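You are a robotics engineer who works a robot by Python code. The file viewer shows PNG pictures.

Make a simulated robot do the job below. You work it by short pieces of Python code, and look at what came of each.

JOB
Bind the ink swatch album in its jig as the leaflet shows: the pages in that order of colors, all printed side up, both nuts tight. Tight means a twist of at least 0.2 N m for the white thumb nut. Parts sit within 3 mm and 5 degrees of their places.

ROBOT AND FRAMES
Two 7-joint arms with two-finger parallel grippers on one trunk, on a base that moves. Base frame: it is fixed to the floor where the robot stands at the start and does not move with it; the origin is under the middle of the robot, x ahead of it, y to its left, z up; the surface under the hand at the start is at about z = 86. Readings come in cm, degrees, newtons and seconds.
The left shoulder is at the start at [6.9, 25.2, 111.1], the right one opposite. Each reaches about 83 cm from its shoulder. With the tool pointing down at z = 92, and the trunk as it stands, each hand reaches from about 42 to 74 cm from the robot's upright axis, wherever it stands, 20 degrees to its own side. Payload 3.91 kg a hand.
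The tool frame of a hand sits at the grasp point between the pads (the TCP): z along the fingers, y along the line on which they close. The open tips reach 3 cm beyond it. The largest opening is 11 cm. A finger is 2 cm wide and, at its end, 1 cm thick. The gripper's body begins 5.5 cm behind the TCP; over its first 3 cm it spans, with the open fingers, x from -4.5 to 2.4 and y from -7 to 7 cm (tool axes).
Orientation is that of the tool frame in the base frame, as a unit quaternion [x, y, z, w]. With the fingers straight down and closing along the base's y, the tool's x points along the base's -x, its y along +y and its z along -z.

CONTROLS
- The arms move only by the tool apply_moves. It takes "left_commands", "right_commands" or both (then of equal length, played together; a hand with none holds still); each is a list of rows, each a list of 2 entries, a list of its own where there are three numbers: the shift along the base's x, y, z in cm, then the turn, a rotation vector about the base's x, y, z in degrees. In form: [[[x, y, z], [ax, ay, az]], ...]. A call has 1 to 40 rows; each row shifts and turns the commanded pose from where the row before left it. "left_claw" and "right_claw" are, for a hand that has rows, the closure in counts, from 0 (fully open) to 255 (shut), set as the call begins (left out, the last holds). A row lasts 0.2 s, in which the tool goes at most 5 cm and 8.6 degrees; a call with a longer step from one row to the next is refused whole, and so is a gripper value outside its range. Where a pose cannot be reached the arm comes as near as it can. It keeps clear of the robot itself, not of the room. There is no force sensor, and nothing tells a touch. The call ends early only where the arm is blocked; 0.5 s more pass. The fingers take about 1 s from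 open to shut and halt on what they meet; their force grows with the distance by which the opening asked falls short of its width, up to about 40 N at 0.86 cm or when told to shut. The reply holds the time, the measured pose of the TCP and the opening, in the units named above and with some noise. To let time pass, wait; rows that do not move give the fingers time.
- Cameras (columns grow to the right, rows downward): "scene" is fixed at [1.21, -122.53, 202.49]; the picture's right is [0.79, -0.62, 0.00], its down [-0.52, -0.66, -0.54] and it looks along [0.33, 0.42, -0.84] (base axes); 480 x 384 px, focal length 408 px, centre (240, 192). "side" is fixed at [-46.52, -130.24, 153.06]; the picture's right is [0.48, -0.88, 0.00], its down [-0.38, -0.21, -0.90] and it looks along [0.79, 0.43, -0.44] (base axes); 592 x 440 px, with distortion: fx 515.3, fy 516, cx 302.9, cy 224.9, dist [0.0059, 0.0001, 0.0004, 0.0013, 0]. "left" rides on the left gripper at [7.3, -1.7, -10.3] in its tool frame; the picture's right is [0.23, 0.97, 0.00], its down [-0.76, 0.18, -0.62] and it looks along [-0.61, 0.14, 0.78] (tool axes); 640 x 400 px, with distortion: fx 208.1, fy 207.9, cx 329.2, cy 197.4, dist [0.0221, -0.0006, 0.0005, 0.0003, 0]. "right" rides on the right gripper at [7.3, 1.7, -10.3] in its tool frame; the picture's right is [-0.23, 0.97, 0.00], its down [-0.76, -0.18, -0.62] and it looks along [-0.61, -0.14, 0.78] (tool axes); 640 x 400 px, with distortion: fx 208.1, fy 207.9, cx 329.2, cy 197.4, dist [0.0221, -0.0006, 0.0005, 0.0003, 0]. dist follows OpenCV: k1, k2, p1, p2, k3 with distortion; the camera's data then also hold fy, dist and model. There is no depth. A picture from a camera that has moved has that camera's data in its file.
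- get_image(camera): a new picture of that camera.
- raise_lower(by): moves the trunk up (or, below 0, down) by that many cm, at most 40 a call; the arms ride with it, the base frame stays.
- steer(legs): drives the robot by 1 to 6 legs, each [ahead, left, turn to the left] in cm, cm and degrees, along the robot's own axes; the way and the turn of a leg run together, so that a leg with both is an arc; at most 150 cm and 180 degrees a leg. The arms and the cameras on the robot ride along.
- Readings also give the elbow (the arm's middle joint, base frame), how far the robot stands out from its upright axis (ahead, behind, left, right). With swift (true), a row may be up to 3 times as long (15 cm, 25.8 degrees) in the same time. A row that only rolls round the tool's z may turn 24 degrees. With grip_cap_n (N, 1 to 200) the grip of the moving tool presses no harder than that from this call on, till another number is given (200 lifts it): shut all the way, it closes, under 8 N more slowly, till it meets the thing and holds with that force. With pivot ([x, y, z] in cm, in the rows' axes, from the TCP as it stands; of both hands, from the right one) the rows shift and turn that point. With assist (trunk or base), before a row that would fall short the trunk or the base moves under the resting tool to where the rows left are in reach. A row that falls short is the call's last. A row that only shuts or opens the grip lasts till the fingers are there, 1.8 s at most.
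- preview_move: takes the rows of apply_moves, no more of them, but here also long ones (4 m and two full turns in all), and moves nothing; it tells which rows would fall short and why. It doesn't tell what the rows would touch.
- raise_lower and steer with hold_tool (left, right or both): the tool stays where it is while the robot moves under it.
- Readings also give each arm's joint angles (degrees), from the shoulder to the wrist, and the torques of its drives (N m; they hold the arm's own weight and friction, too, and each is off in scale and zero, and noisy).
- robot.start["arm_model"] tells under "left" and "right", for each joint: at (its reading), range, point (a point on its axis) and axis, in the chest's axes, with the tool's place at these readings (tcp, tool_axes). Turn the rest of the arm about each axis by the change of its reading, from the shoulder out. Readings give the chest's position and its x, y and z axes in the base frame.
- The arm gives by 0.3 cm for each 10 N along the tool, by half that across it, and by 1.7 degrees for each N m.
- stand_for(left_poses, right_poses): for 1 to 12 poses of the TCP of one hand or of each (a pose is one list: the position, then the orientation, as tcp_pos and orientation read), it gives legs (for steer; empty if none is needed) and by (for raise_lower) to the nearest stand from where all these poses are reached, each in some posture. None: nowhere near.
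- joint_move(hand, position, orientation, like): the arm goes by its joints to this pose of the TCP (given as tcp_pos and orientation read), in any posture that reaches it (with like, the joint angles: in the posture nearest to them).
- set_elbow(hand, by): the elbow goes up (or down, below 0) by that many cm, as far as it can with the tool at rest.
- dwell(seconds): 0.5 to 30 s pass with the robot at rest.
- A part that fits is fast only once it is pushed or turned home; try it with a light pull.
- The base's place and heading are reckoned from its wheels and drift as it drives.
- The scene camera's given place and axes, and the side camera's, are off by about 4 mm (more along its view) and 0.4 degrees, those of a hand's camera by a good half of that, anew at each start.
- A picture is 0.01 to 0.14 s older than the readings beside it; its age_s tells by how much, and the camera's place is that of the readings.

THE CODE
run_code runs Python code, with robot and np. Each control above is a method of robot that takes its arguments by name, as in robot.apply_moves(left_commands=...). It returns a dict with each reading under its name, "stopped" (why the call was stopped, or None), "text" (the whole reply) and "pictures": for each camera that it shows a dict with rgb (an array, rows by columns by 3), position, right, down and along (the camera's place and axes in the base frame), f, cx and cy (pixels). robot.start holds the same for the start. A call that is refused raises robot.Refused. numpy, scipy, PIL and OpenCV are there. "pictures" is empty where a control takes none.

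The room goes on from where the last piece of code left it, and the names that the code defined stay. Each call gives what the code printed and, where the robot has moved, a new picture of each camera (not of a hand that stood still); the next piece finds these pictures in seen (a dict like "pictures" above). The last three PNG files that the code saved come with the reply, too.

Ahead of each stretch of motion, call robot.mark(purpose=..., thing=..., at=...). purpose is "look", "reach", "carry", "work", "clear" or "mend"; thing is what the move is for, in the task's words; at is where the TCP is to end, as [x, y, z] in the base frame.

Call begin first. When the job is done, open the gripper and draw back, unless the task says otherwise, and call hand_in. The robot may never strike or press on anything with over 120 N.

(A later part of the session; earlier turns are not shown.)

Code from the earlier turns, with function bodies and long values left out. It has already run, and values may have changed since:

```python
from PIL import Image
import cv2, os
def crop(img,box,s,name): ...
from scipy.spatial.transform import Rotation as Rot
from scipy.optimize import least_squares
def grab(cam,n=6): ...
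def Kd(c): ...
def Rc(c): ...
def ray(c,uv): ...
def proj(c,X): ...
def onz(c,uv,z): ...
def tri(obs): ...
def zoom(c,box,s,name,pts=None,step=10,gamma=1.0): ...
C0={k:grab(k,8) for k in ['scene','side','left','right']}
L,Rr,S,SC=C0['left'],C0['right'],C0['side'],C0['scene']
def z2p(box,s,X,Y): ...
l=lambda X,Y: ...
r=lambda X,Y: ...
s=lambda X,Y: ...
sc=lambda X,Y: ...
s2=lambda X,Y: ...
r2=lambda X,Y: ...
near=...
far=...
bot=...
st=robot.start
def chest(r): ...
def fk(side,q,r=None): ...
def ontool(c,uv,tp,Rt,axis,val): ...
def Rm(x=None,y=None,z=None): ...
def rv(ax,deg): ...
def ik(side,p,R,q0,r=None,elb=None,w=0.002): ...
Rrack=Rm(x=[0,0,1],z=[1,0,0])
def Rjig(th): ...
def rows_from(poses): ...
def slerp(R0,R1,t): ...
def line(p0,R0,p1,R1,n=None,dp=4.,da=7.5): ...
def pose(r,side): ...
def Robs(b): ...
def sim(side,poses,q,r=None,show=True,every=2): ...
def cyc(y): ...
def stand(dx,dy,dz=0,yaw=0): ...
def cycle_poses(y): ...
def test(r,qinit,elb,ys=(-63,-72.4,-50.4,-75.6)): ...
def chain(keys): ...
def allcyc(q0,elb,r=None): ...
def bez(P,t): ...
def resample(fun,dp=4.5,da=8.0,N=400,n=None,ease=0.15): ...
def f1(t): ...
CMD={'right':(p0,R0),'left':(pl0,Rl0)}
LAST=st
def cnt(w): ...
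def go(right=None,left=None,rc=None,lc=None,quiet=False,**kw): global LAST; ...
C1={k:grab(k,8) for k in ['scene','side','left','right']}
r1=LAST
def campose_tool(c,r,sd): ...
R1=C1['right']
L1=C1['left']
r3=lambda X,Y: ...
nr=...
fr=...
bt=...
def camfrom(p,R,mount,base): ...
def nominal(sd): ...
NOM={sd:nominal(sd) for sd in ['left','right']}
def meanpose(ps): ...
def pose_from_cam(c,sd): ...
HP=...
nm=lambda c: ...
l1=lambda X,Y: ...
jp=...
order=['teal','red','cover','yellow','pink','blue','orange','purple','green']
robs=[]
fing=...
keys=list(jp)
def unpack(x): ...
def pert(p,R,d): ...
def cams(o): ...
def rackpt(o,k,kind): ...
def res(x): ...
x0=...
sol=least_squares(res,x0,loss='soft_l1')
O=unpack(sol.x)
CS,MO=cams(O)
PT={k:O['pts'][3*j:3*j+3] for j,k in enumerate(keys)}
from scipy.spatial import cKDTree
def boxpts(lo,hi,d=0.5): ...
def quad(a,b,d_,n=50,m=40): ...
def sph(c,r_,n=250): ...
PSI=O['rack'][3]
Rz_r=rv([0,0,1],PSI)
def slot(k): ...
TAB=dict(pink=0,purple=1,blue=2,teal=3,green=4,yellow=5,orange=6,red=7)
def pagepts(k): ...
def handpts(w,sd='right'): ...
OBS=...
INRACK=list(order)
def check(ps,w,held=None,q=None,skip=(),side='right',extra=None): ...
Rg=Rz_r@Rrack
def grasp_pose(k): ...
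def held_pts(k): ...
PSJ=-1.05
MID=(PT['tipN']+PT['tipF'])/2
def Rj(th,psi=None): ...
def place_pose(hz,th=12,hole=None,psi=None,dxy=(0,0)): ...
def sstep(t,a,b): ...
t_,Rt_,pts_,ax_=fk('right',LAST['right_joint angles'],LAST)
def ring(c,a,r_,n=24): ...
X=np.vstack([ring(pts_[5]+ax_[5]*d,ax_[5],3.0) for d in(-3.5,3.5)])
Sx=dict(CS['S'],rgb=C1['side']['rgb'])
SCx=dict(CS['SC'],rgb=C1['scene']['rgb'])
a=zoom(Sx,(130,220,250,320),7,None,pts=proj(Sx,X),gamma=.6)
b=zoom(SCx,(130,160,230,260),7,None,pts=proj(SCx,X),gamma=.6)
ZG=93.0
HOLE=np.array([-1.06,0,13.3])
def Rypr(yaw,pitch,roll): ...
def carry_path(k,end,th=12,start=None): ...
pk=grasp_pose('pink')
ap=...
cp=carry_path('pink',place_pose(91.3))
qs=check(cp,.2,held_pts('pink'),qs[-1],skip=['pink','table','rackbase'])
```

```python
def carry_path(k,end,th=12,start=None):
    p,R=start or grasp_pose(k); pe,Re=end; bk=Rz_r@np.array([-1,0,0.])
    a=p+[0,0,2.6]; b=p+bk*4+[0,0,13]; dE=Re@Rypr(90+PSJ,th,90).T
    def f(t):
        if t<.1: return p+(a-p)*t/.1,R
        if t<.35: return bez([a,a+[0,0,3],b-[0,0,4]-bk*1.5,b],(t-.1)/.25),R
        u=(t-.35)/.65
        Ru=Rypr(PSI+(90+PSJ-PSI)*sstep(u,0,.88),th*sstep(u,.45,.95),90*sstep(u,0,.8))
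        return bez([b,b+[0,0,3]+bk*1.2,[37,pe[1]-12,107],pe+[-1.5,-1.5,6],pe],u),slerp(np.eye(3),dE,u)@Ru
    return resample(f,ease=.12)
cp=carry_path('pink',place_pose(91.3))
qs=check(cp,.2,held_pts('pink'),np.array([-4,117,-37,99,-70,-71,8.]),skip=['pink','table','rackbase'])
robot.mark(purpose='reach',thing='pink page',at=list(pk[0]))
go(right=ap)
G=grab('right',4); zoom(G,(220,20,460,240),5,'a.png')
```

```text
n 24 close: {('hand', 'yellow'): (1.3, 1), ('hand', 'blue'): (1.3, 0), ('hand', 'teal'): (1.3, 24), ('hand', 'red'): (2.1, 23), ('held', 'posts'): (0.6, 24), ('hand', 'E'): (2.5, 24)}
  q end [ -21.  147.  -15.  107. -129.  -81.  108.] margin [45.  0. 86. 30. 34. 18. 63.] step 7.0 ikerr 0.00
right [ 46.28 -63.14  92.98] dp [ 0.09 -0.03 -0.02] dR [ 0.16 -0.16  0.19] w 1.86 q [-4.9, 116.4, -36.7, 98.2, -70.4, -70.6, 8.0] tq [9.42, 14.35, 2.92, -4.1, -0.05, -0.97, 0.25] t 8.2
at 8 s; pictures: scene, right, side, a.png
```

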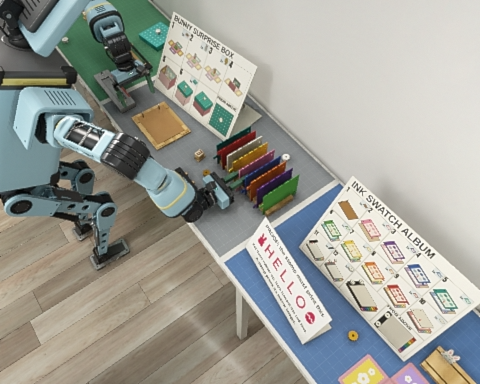

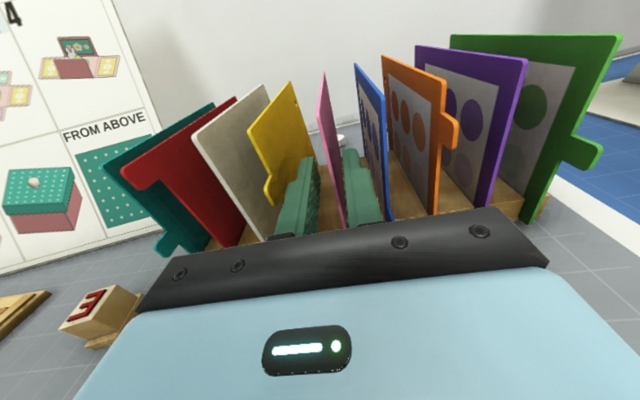

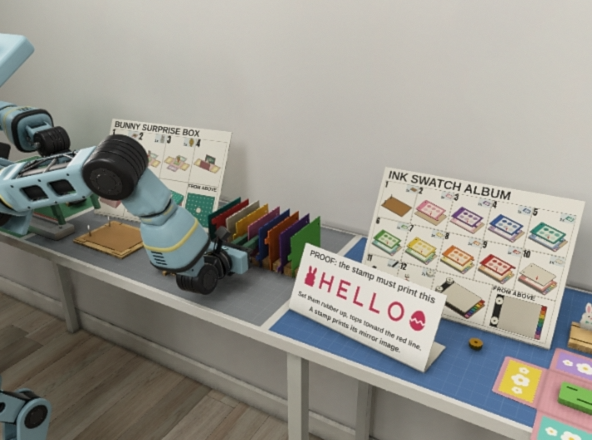

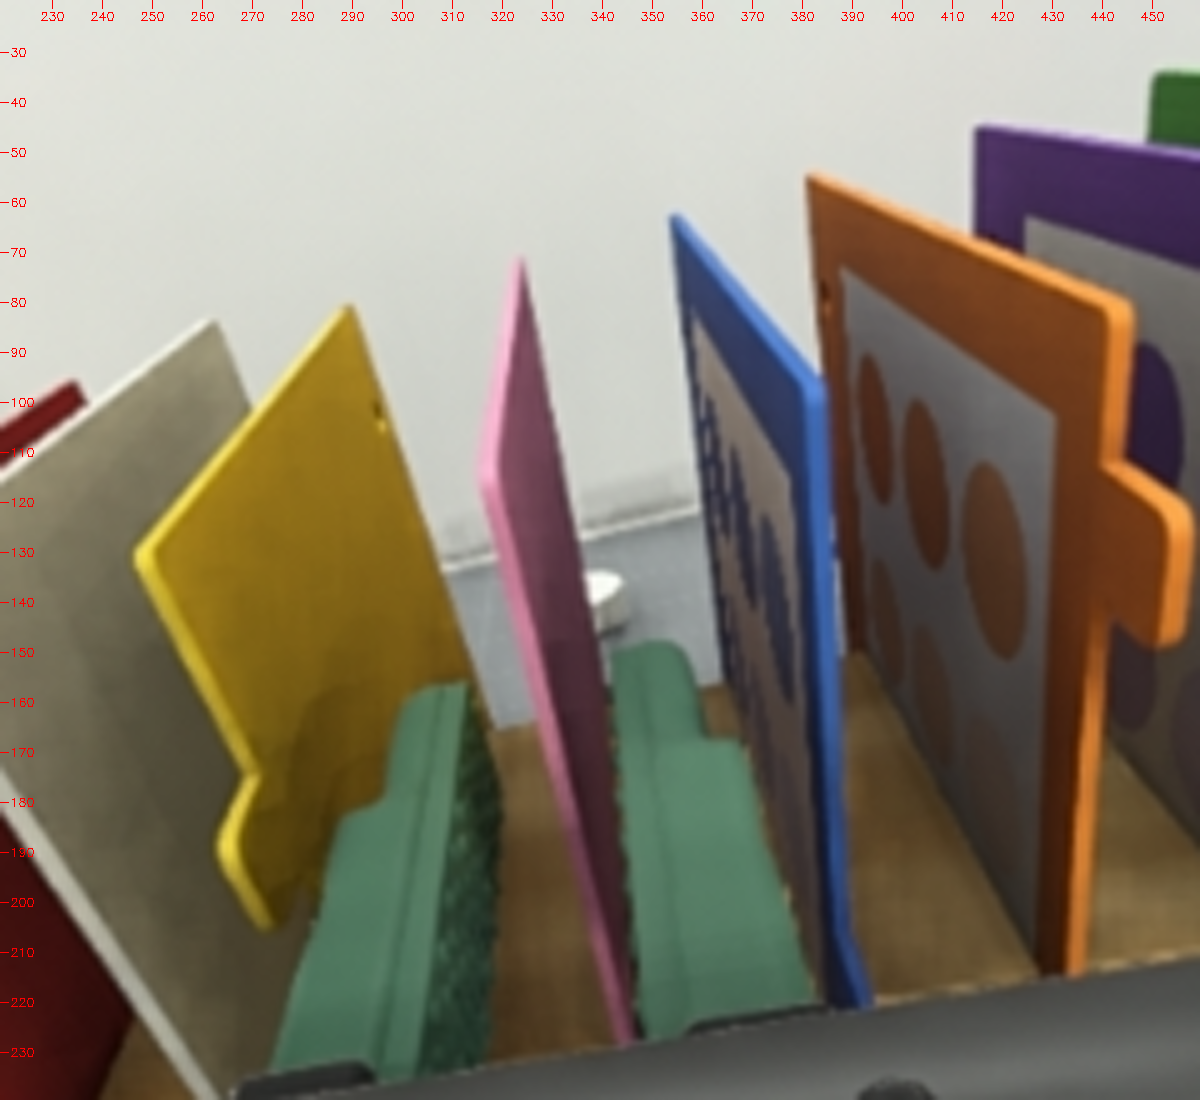

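```python
TC=camfrom(np.zeros(3),np.eye(3),MO['right'],C0['right'])   # right camera in its tool frame
def tool_hit(uv,axis,val):
    v=ray(TC,uv); o=TC['position']; return o+v*(val-o[axis])/v[axis]
g=lambda X,Y:z2p((220,20),5,X,Y)
print('near top',tool_hit(g(489,472),0,4.3),'far top',tool_hit(g(521,258),2,14.5),'edge low',tool_hit(g(627,1040),2,.45),'edge mid',tool_hit(g(560,780),2,.45))
print('fingers',tool_hit(g(466,682),0,1),tool_hit(g(610,650),0,1))
pk_=grasp_pose('pink')
for k in ['pink','yellow','blue','orange']:
    print(k,[ (proj(TC,(rackpt(O,k,kd)-pk_[0])@pk_[1])[0]-(219.5,19.5))*5 for kd in('near','far')])
```

```text
near top [4.3   0.301 0.35 ] far top [ 4.286  0.306 14.5  ] edge low [-4.098  0.12   0.45 ] edge mid [0.58  0.169 0.45 ]
fingers [ 1.    -1.05   2.762] [1.    0.979 2.785]
pink [array([488.058, 466.619]), array([520.095, 254.828])]
yellow [array([142.286, 549.098]), array([347.253, 302.148])]
blue [array([810.875, 385.016]), array([673.54 , 211.548])]
orange [array([1115.003,  306.451]), array([810.902, 172.277])]
at 8 s; pictures: none, as the robot has not moved
```

```python
def hold(sd='right',n=1): return [CMD[sd]]*(n+1)
go(right=hold(),rc=255)
G2=grab('right',4); zoom(G2,(220,20,460,240),5,'a.png')
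```

```text
right [ 46.28 -63.17  93.  ] dp [ 0.09 -0.06  0.  ] dR [ 0.    0.   -0.14] w 0.15 q [-4.9, 116.5, -36.8, 98.2, -70.4, -70.5, 7.8] tq [9.05, 13.38, 3.43, -3.7, -0.07, -1.03, 0.22] t 8.8
at 9 s; pictures: scene, right, side, a.png
```

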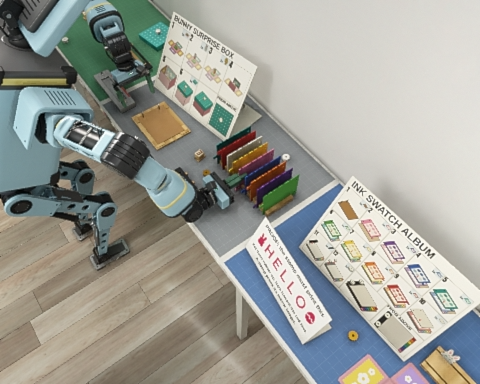

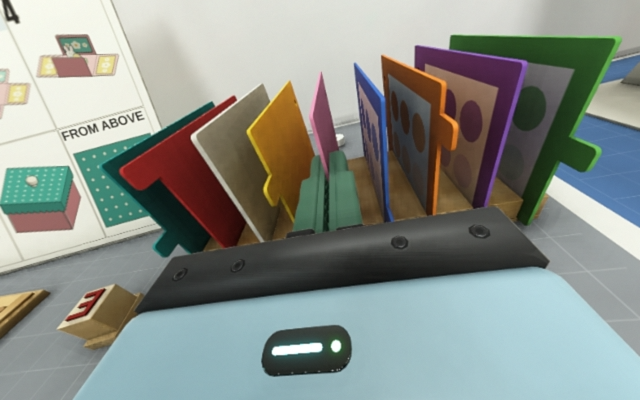

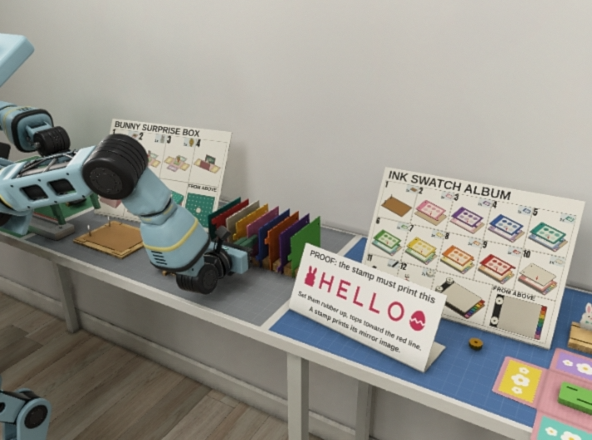

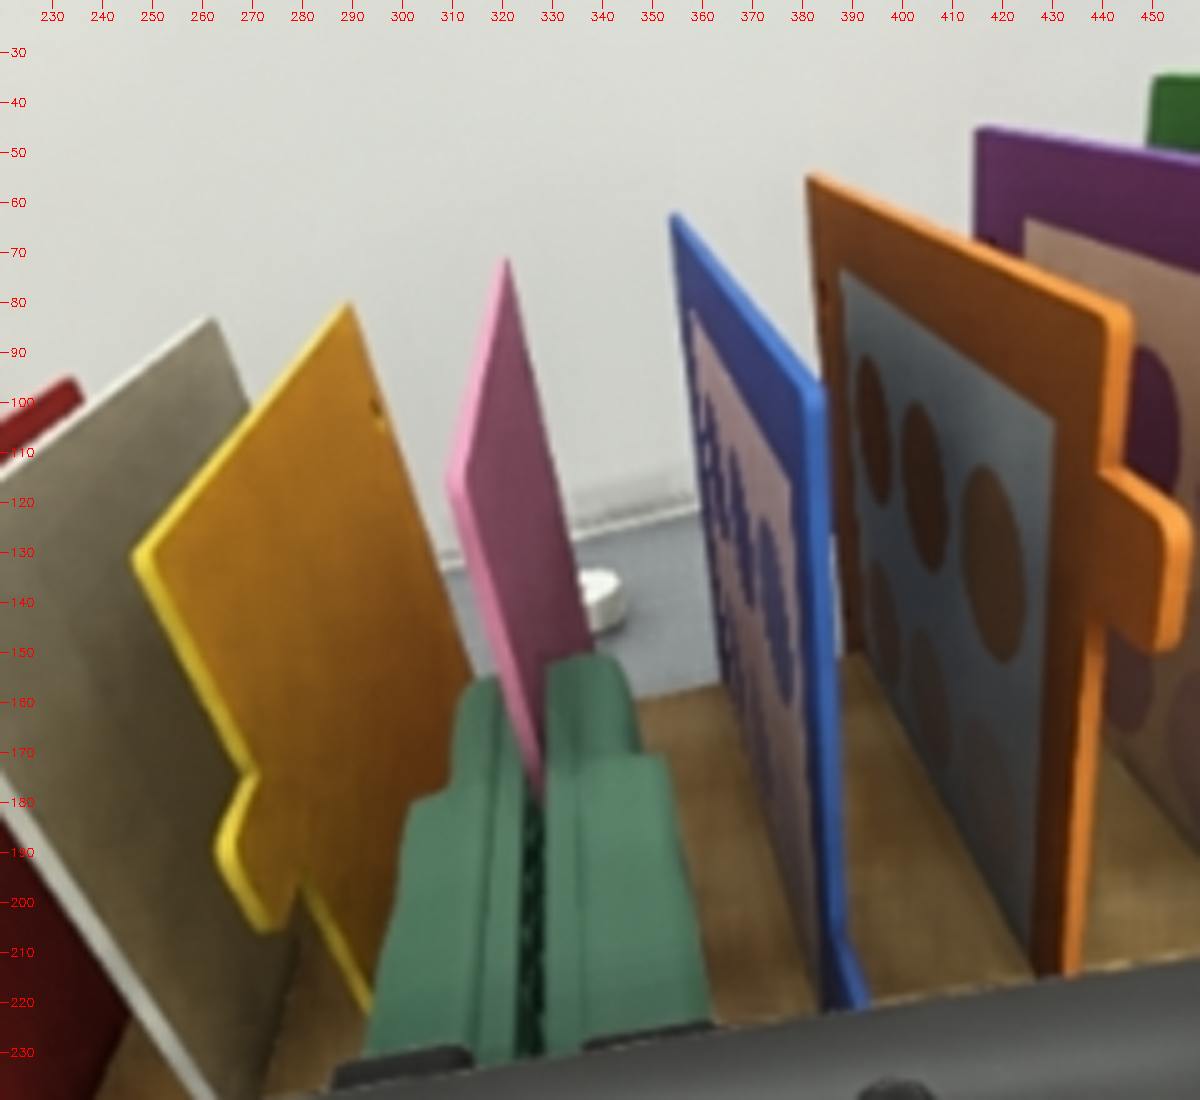

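```python
INRACK.remove('pink')
cp=carry_path('pink',place_pose(91.3))
txt=robot.preview_move(right_commands=rows_from(cp))['text']; print(txt)
if txt=='every row is in reach':
    robot.mark(purpose='carry',thing='pink page',at=list(cp[-1][0]))
    go(right=cp)
    H1={k:grab(k,6) for k in ['left','right','side','scene']}
    zoom(H1['left'],(220,0,440,150),7,'a.png'); zoom(H1['right'],(240,30,440,210),6,'b.png'); zoom(H1['side'],(50,140,290,300),6,'c.png')
```

```text
every row is in reach
right [ 41.59 -28.73  94.  ] dp [-0.03  0.05 -0.07] dR [ 0.14  0.04 -0.1 ] w 0.1 q [-18.1, 136.9, -8.6, 107.3, -137.6, -73.0, 115.4] tq [14.39, 6.73, 2.98, -3.1, 0.21, -1.05, 0.21] t 14.0
at 14 s; pictures: scene, right, side, a.png, b.png, c.png
```

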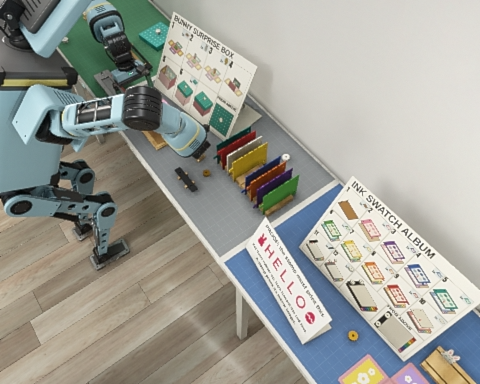

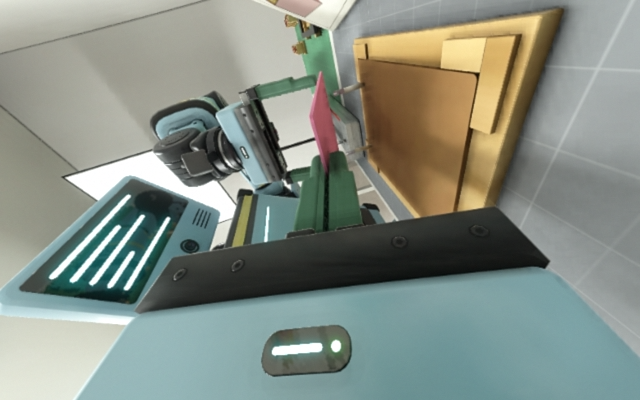

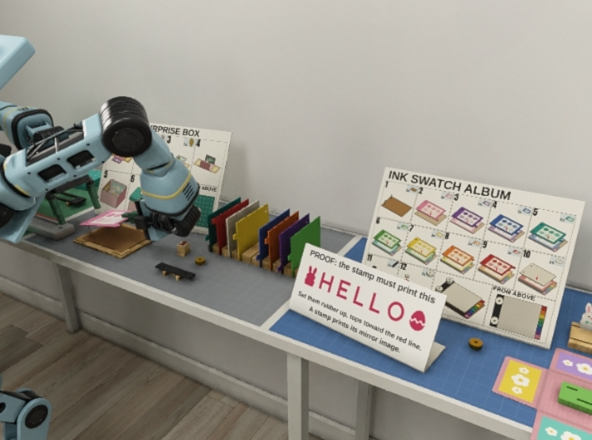

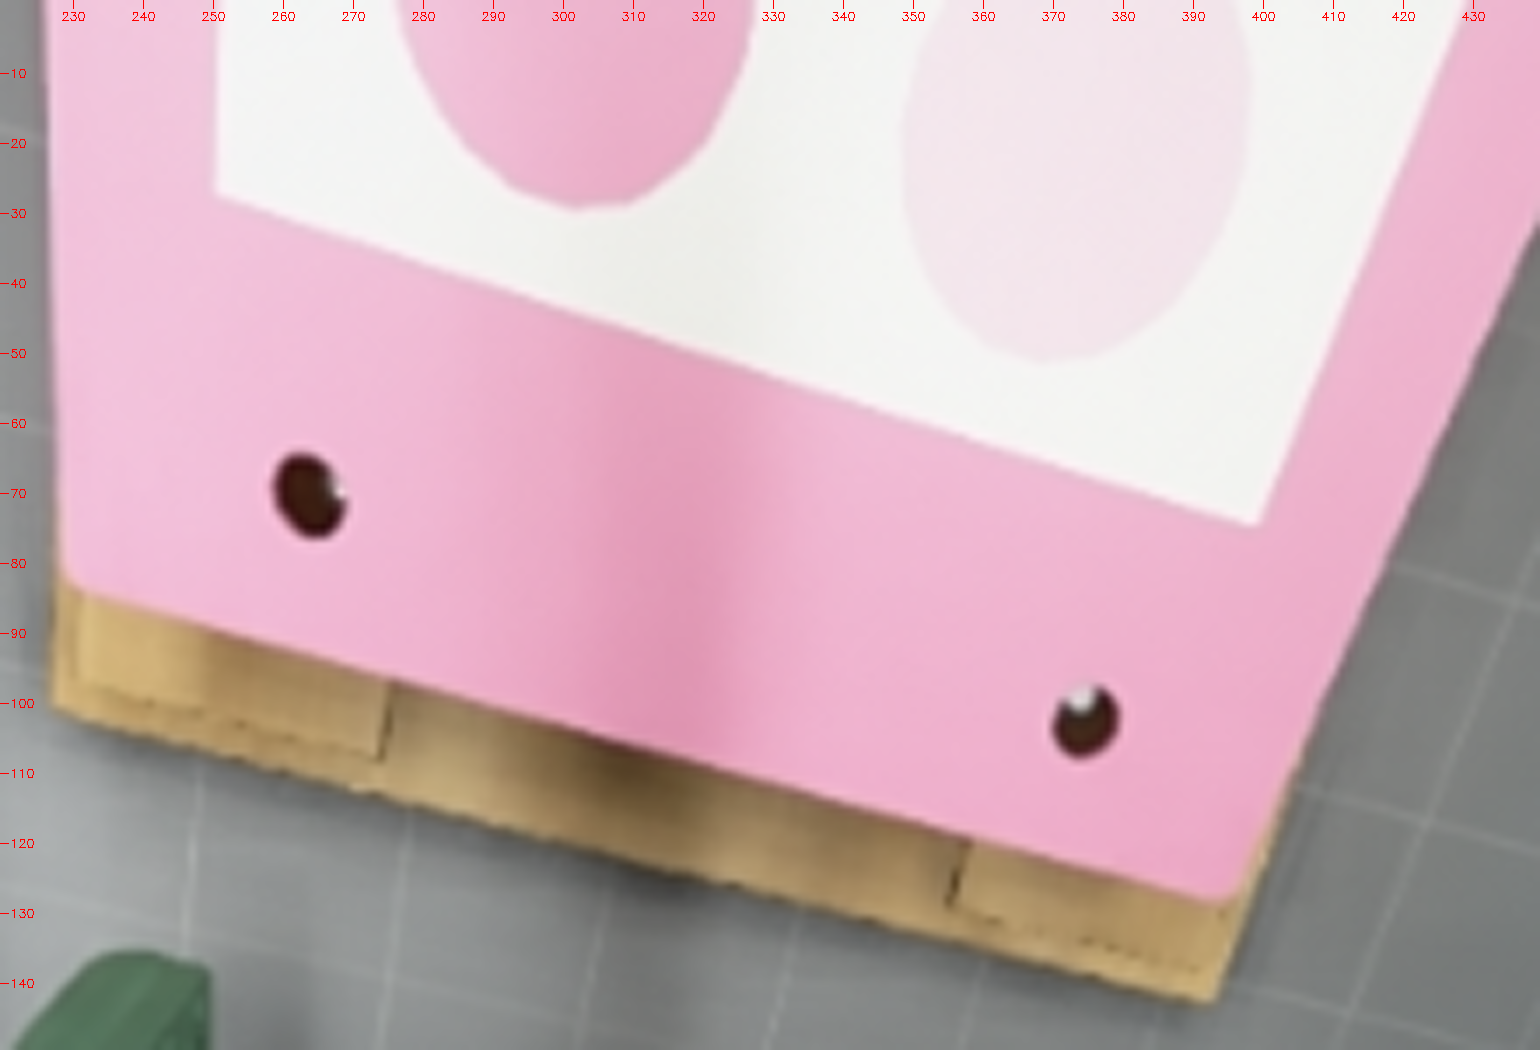

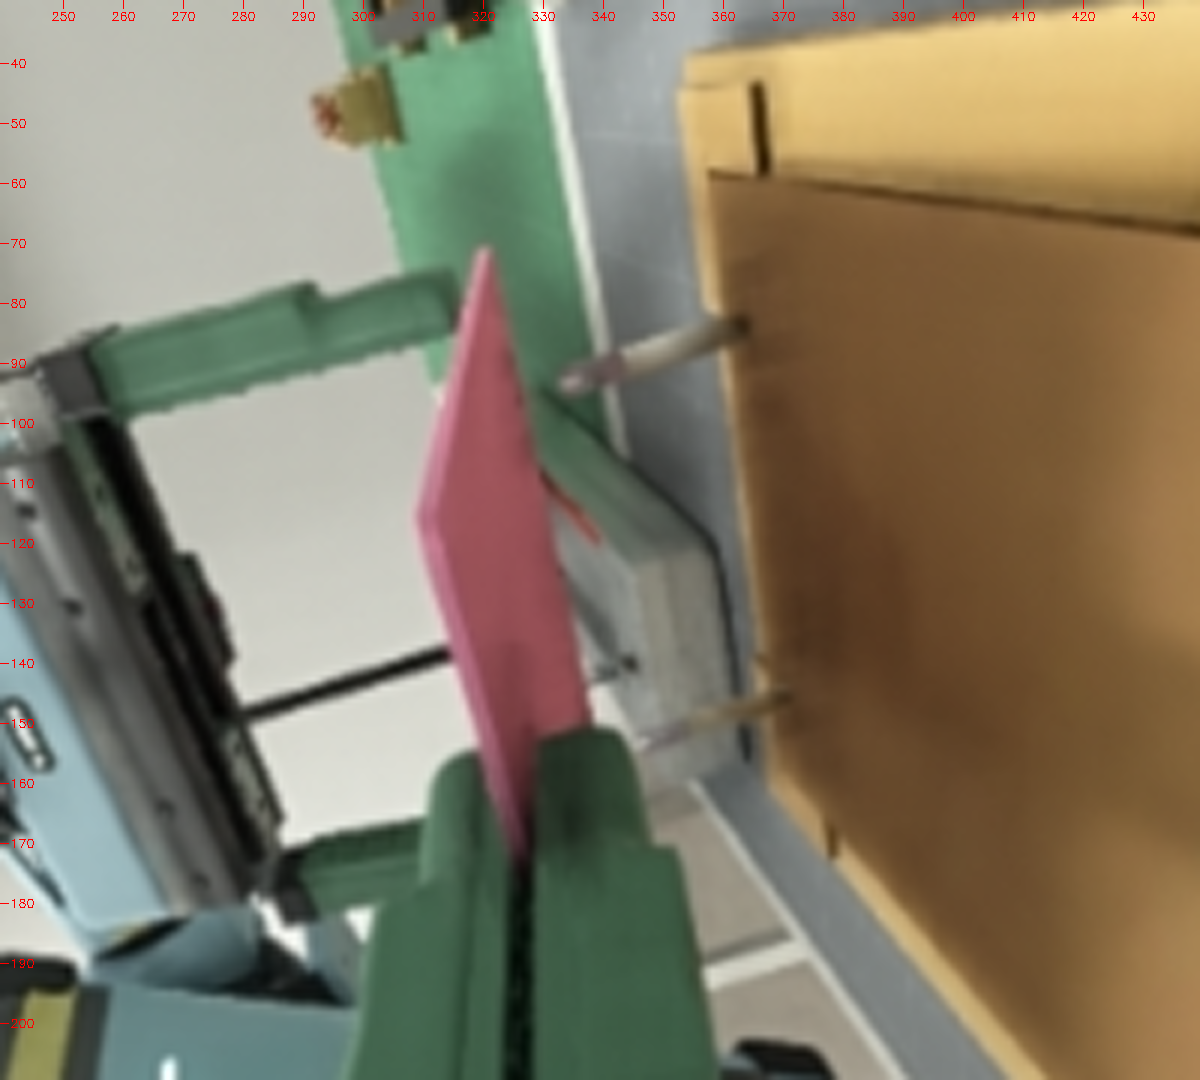

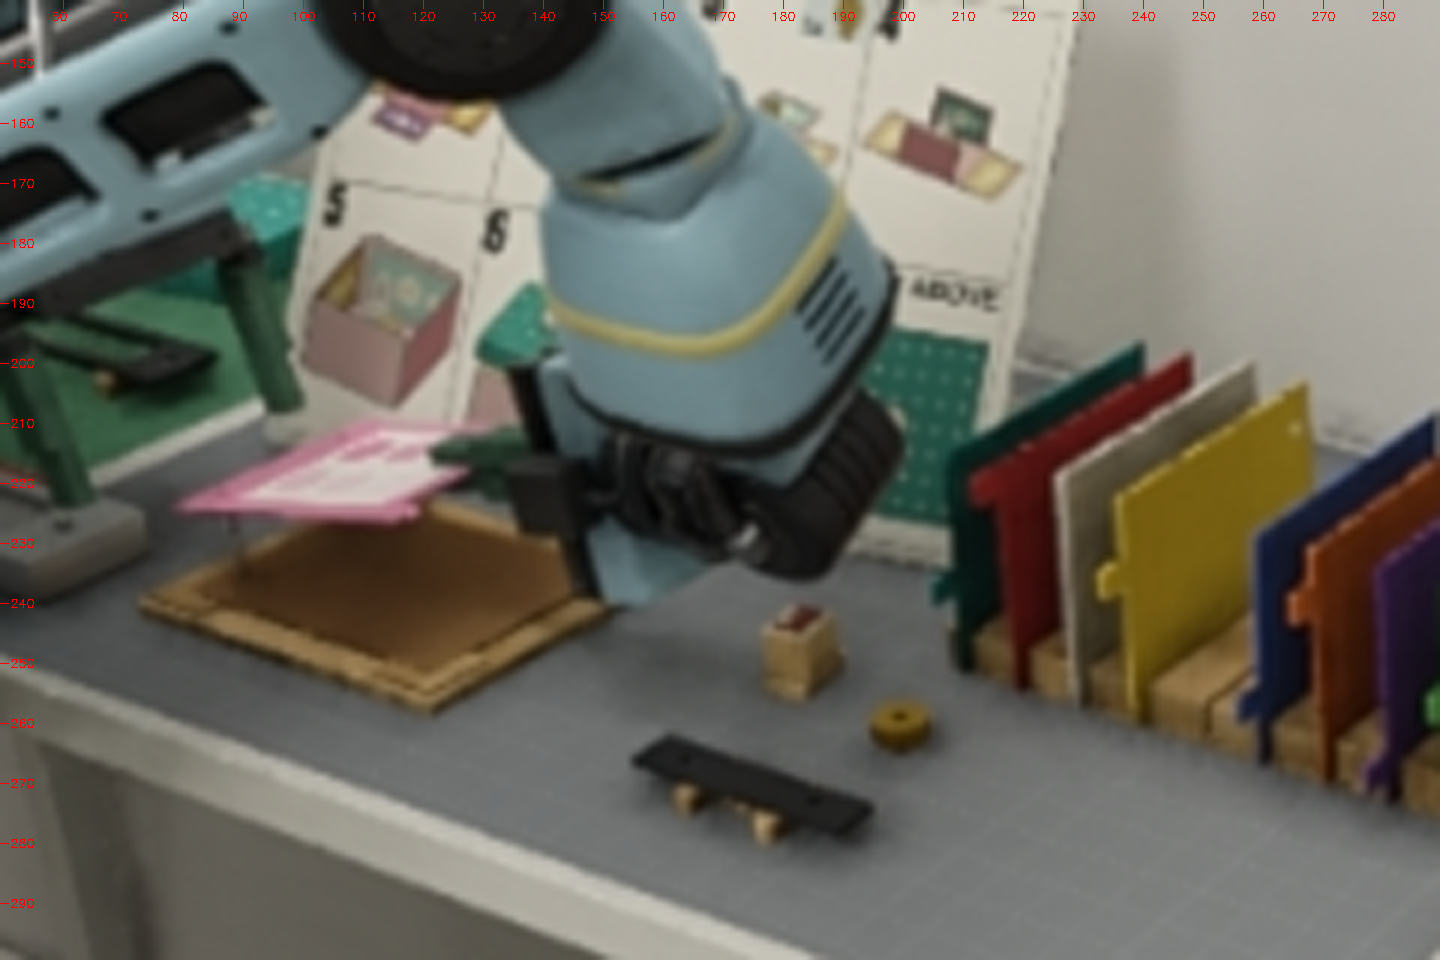

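```python
LC=CS['L1']
tipF_uv=np.array([268.1,68.1]); tipN_uv=np.array([373.4,98.6])
def gray(c): return cv2.cvtColor(c['rgb'],cv2.COLOR_RGB2GRAY).astype(np.float32)
def hp(g_): return cv2.GaussianBlur(g_,(0,0),0.8)-cv2.GaussianBlur(g_,(0,0),4)
def shift_of(img,ref,box):
    x0,y0,x1,y1=box; a=hp(gray(ref))[y0:y1,x0:x1]; b=hp(gray(img))
    M=np.array([[1,0,x0],[0,1,y0]],np.float32)
    try: cc,M=cv2.findTransformECC(np.ascontiguousarray(a),b,M,cv2.MOTION_TRANSLATION,(3,60,1e-5),None,1)
    except cv2.error: return np.array([np.nan]*2),0
    return M[:,2]-(x0,y0),cc
BOXES=[(222,98,252,114),(372,132,402,150),(325,178,400,225),(150,20,215,90),(120,100,200,170)]
def left_cam(img,show=True):
    # re-register the left camera from still features, as a small move of the camera
    sh=[shift_of(img,L1,b) for b in BOXES]
    zs=[86.7,86.7,88,86.3,86.3]
    X=[onz(LC,((b[0]+b[2])/2,(b[1]+b[3])/2),z) for b,z in zip(BOXES,zs)]
    uv=[np.array(((b[0]+b[2])/2,(b[1]+b[3])/2))+s_[0] for b,s_ in zip(BOXES,sh)]
    ok=[i for i,s_ in enumerate(sh) if s_[1]>.7]
    mk=lambda d:camfrom(*pert(LC['position'],Rc(LC),d),(np.zeros(3),np.eye(3)),LC)
    f=lambda d:np.concatenate([(proj(mk(d),X[i])[0]-uv[i])/.15 for i in ok]+[d/[.1,.1,.1,.15,.15,.15]])
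    d=least_squares(f,np.zeros(6)).x
    if show: print('left shifts',[(s_[0].round(2).tolist(),round(float(s_[1]),2)) for s_ in sh],'d',d)
    return dict(mk(d),rgb=img['rgb'])
def pair3d(c,uvN,uvF,sp=7.0):
    zs=np.linspace(86,95,181); d=[np.linalg.norm(onz(c,uvN,z)-onz(c,uvF,z)) for z in zs]
    z=np.interp(-sp,-np.array(d),zs); return onz(c,uvN,z),onz(c,uvF,z)
TN,TF=pair3d(LC,tipN_uv,tipF_uv); print('tips',TN,TF,'yaw',np.degrees(np.arctan2(*(TF-TN)[[1,0]])))
def hole_contour(img,uv,R=11,up=8):
    x0,y0=int(round(uv[0]))-R,int(round(uv[1]))-R
    p=cv2.resize(img[y0:y0+2*R+1,x0:x0+2*R+1].astype(np.float32),None,fx=up,fy=up,interpolation=cv2.INTER_CUBIC)
    c=(np.array(uv)-(x0,y0)+.5)*up-.5; out=[]
    from scipy.ndimage import map_coordinates
    rr=np.arange(2.0,9.5,.1)
    for a in np.linspace(0,2*np.pi,48,endpoint=False):
        xs=c[0]+np.cos(a)*rr*up; ys=c[1]+np.sin(a)*rr*up
        v=np.stack([map_coordinates(p[...,k],[ys,xs],order=1,mode='nearest') for k in range(3)],1)
        d=np.linalg.norm(v-v[-8:].mean(0),axis=1); m=d.max()
        if m<25: continue
        i=np.where(d>m/2)[0][-1]
        if i>=len(rr)-1: continue
        t=rr[i]+.1*(d[i]-m/2)/(d[i]-d[i+1]); out.append((uv[0]+np.cos(a)*t,uv[1]+np.sin(a)*t,m))
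    return np.array(out)
def fit_hole(c,uv,z,th=12):
    n=Rj(th)[:,1]
    for it in range(2):
        E=hole_contour(c['rgb'],uv); X0=onz(c,uv,z); B=Rj(th)[:,[0,2]]
        Q=np.array([((c['position']+ray(c,e[:2])*((X0-c['position'])@n)/(ray(c,e[:2])@n))-X0)@B for e in E])
        w=np.minimum(1,E[:,2]/np.median(E[:,2]))**2
        def f(x):
            d=Q-x[:2]; return w*(np.hypot(d[:,0]/x[2],d[:,1]/x[3])-1)*.3
        s_=least_squares(f,[0,0,.3,.3],loss='cauchy',f_scale=.01); X=X0+B@s_.x[:2]; uv=proj(c,X)[0]
    return uv,2*s_.x[2:],E
def measure_holes(img,uvN,uvF,z=91.3,th=12,name='a.png'):
    c=left_cam(img)
    a,da,Ea=fit_hole(c,uvN,z,th); b,db,Eb=fit_hole(c,uvF,z,th)
    N,F=pair3d(c,a,b)
    print('holes',N,F,'dia',da,db)
    d=(TN+TF)/2-(N+F)/2; dyaw=np.degrees(np.arctan2(*(TF-TN)[[1,0]])-np.arctan2(*(F-N)[[1,0]]))
    print('needed shift',d,'yaw',round(dyaw,2))
    ims=[zoom(c,(int(u[0])-14,int(u[1])-14,int(u[0])+14,int(u[1])+14),20,None,pts=list(E[::3,:2])+[u,proj(c,T*[1,1,0]+[0,0,N[2]])[0]],step=5) for u,E,T in((b,Eb,TF),(a,Ea,TN))]
    Image.fromarray(np.hstack(ims)).save(name)
    return N,F,d,dyaw
N_,F_,d_,dy_=measure_holes(H1['left'],(374.5,102.5),(263.7,70.3))
p_,R_=CMD['right']; print('hole mid in tool',R_.T@((N_+F_)/2-p_))
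```

```text
tips [ 37.299 -15.671  90.338] [ 44.298 -15.808  90.338] yaw -1.1174795157998236
left shifts [([0.82, -0.07], 0.96), ([0.29, -0.21], 0.97), ([0.36, -0.46], 0.97), ([1.0, 0.06], 0.99), ([0.85, -0.4], 0.98)] d [ 0.05   0.021  0.059 -0.002  0.026  0.013]
holes [ 37.395 -15.372  91.256] [ 44.393 -15.531  91.256] dia [0.583 0.592] [0.573 0.585]
needed shift [-0.096 -0.288 -0.917] yaw 0.18
hole mid in tool [-0.97  -0.02  13.607]
at 14 s; pictures: a.png
```

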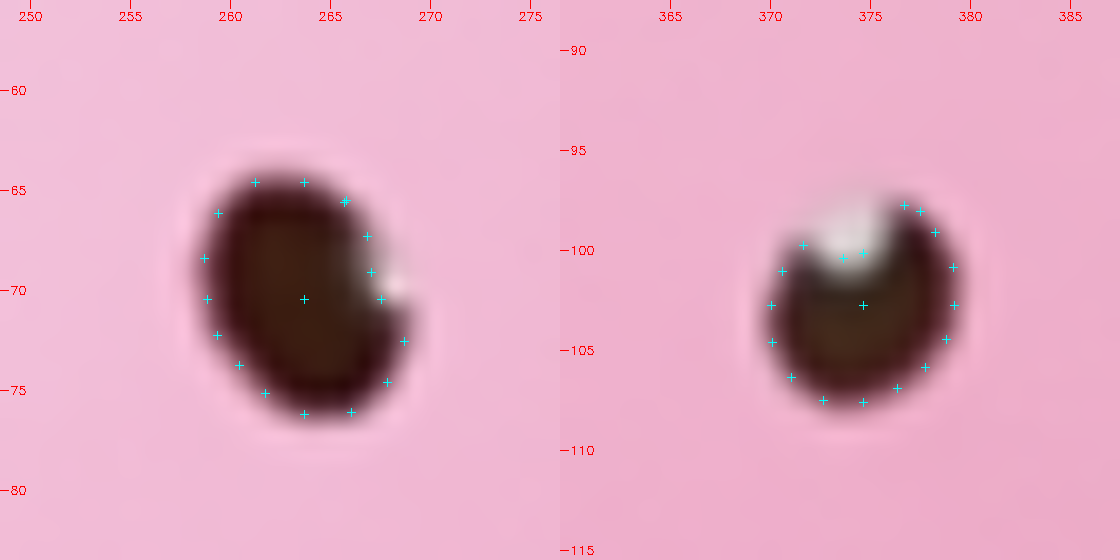

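```python
def corrected(N,F,d,dyaw,hz,base=None):
    p,R=base or CMD['right']; m=(N+F)/2; Rz=rv([0,0,1],dyaw)
    m2=m+[d[0],d[1],hz-m[2]]
    return m2+Rz@(p-m),Rz@R
tgt=corrected(N_,F_,d_,dy_,90.6)
robot.mark(purpose='carry',thing='pink page',at=list(tgt[0]))
go(right=line(*CMD['right'],*tgt,n=2))
H2=grab('left',6)
N_,F_,d_,dy_=measure_holes(H2,proj(LC,TN*[1,1,0]+[0,0,90.6])[0],proj(LC,TF*[1,1,0]+[0,0,90.6])[0],z=90.6)
```

```text
right [ 41.61 -29.01  93.38] dp [ 0.04  0.06 -0.03] dR [-0.02  0.02  0.29] w 0.1 q [-19.6, 136.6, -8.2, 106.1, -138.2, -73.7, 114.9] tq [14.78, 6.39, 2.93, -2.47, 0.21, -0.91, 0.14] t 14.9
left shifts [([0.92, -0.24], 0.98), ([0.37, -0.32], 0.99), ([0.5, -0.49], 0.96), ([1.0, -0.14], 0.99), ([0.8, -0.47], 0.98)] d [ 0.066  0.038  0.053 -0.018  0.052  0.016]
holes [ 37.28  -15.749  90.54 ] [ 44.28  -15.848  90.54 ] dia [0.602 0.611] [0.591 0.607]
needed shift [ 0.018  0.059 -0.202] yaw -0.3
at 15 s; pictures: scene, right, side, a.png
```

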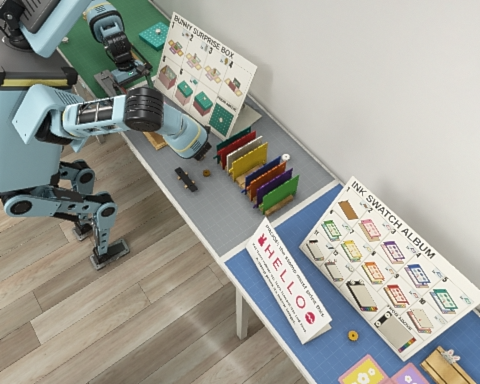

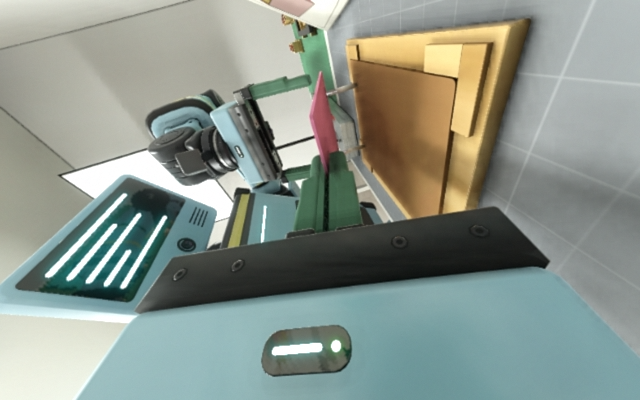

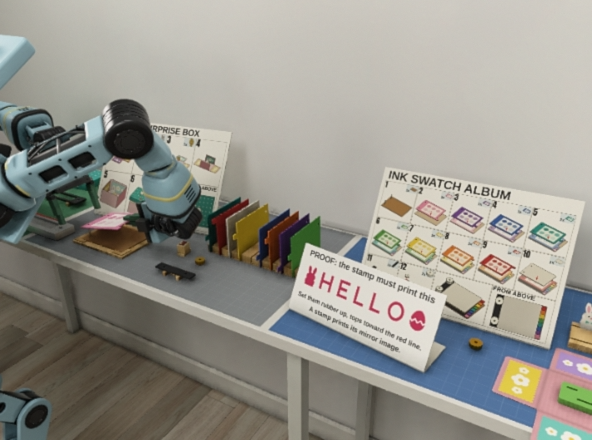

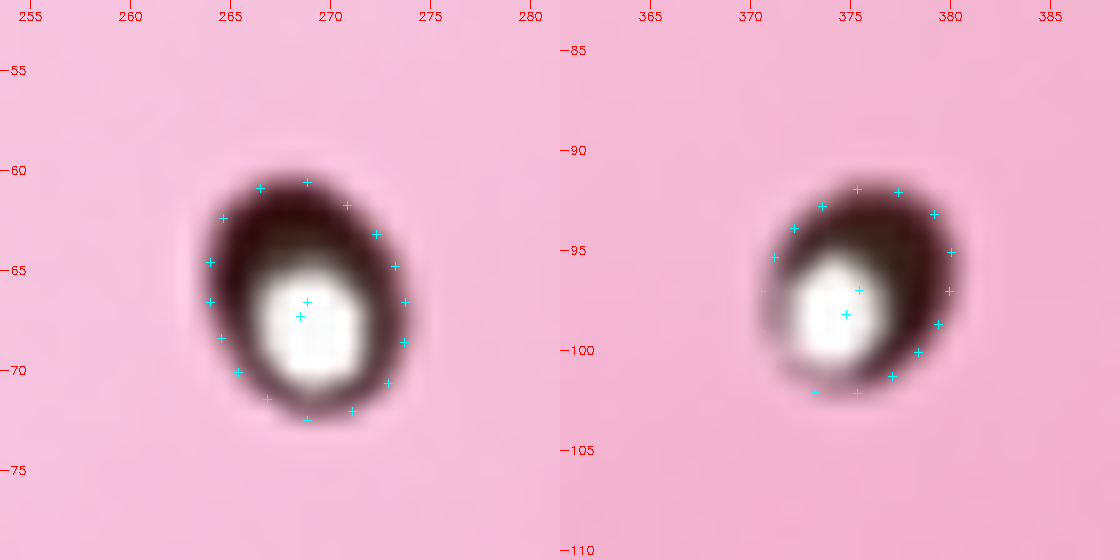

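```python
t1=corrected(N_,F_,d_,dy_*.7,90.3); t2=corrected(N_,F_,d_,dy_*.7,88.9)
robot.mark(purpose='carry',thing='pink page',at=list(t2[0]))
go(right=[CMD['right']]+line(*t1,*t2,n=3))
H3={k:grab(k,4) for k in ['left','right','side']}
zoom(H3['left'],(220,0,440,150),6,'a.png'); zoom(H3['right'],(240,30,440,210),5,'b.png'); zoom(H3['side'],(50,160,290,290),6,'c.png')
```

```text
right [ 41.65 -28.99  91.73] dp [ 0.11  0.02 -0.04] dR [ 0.07 -0.05 -0.14] w 0.1 q [-22.7, 136.0, -6.9, 105.2, -137.8, -72.8, 113.3] tq [14.82, 6.03, 3.27, -3.0, 0.23, -0.96, 0.18] t 16.0
at 16 s; pictures: scene, right, side, a.png, b.png, c.png
```

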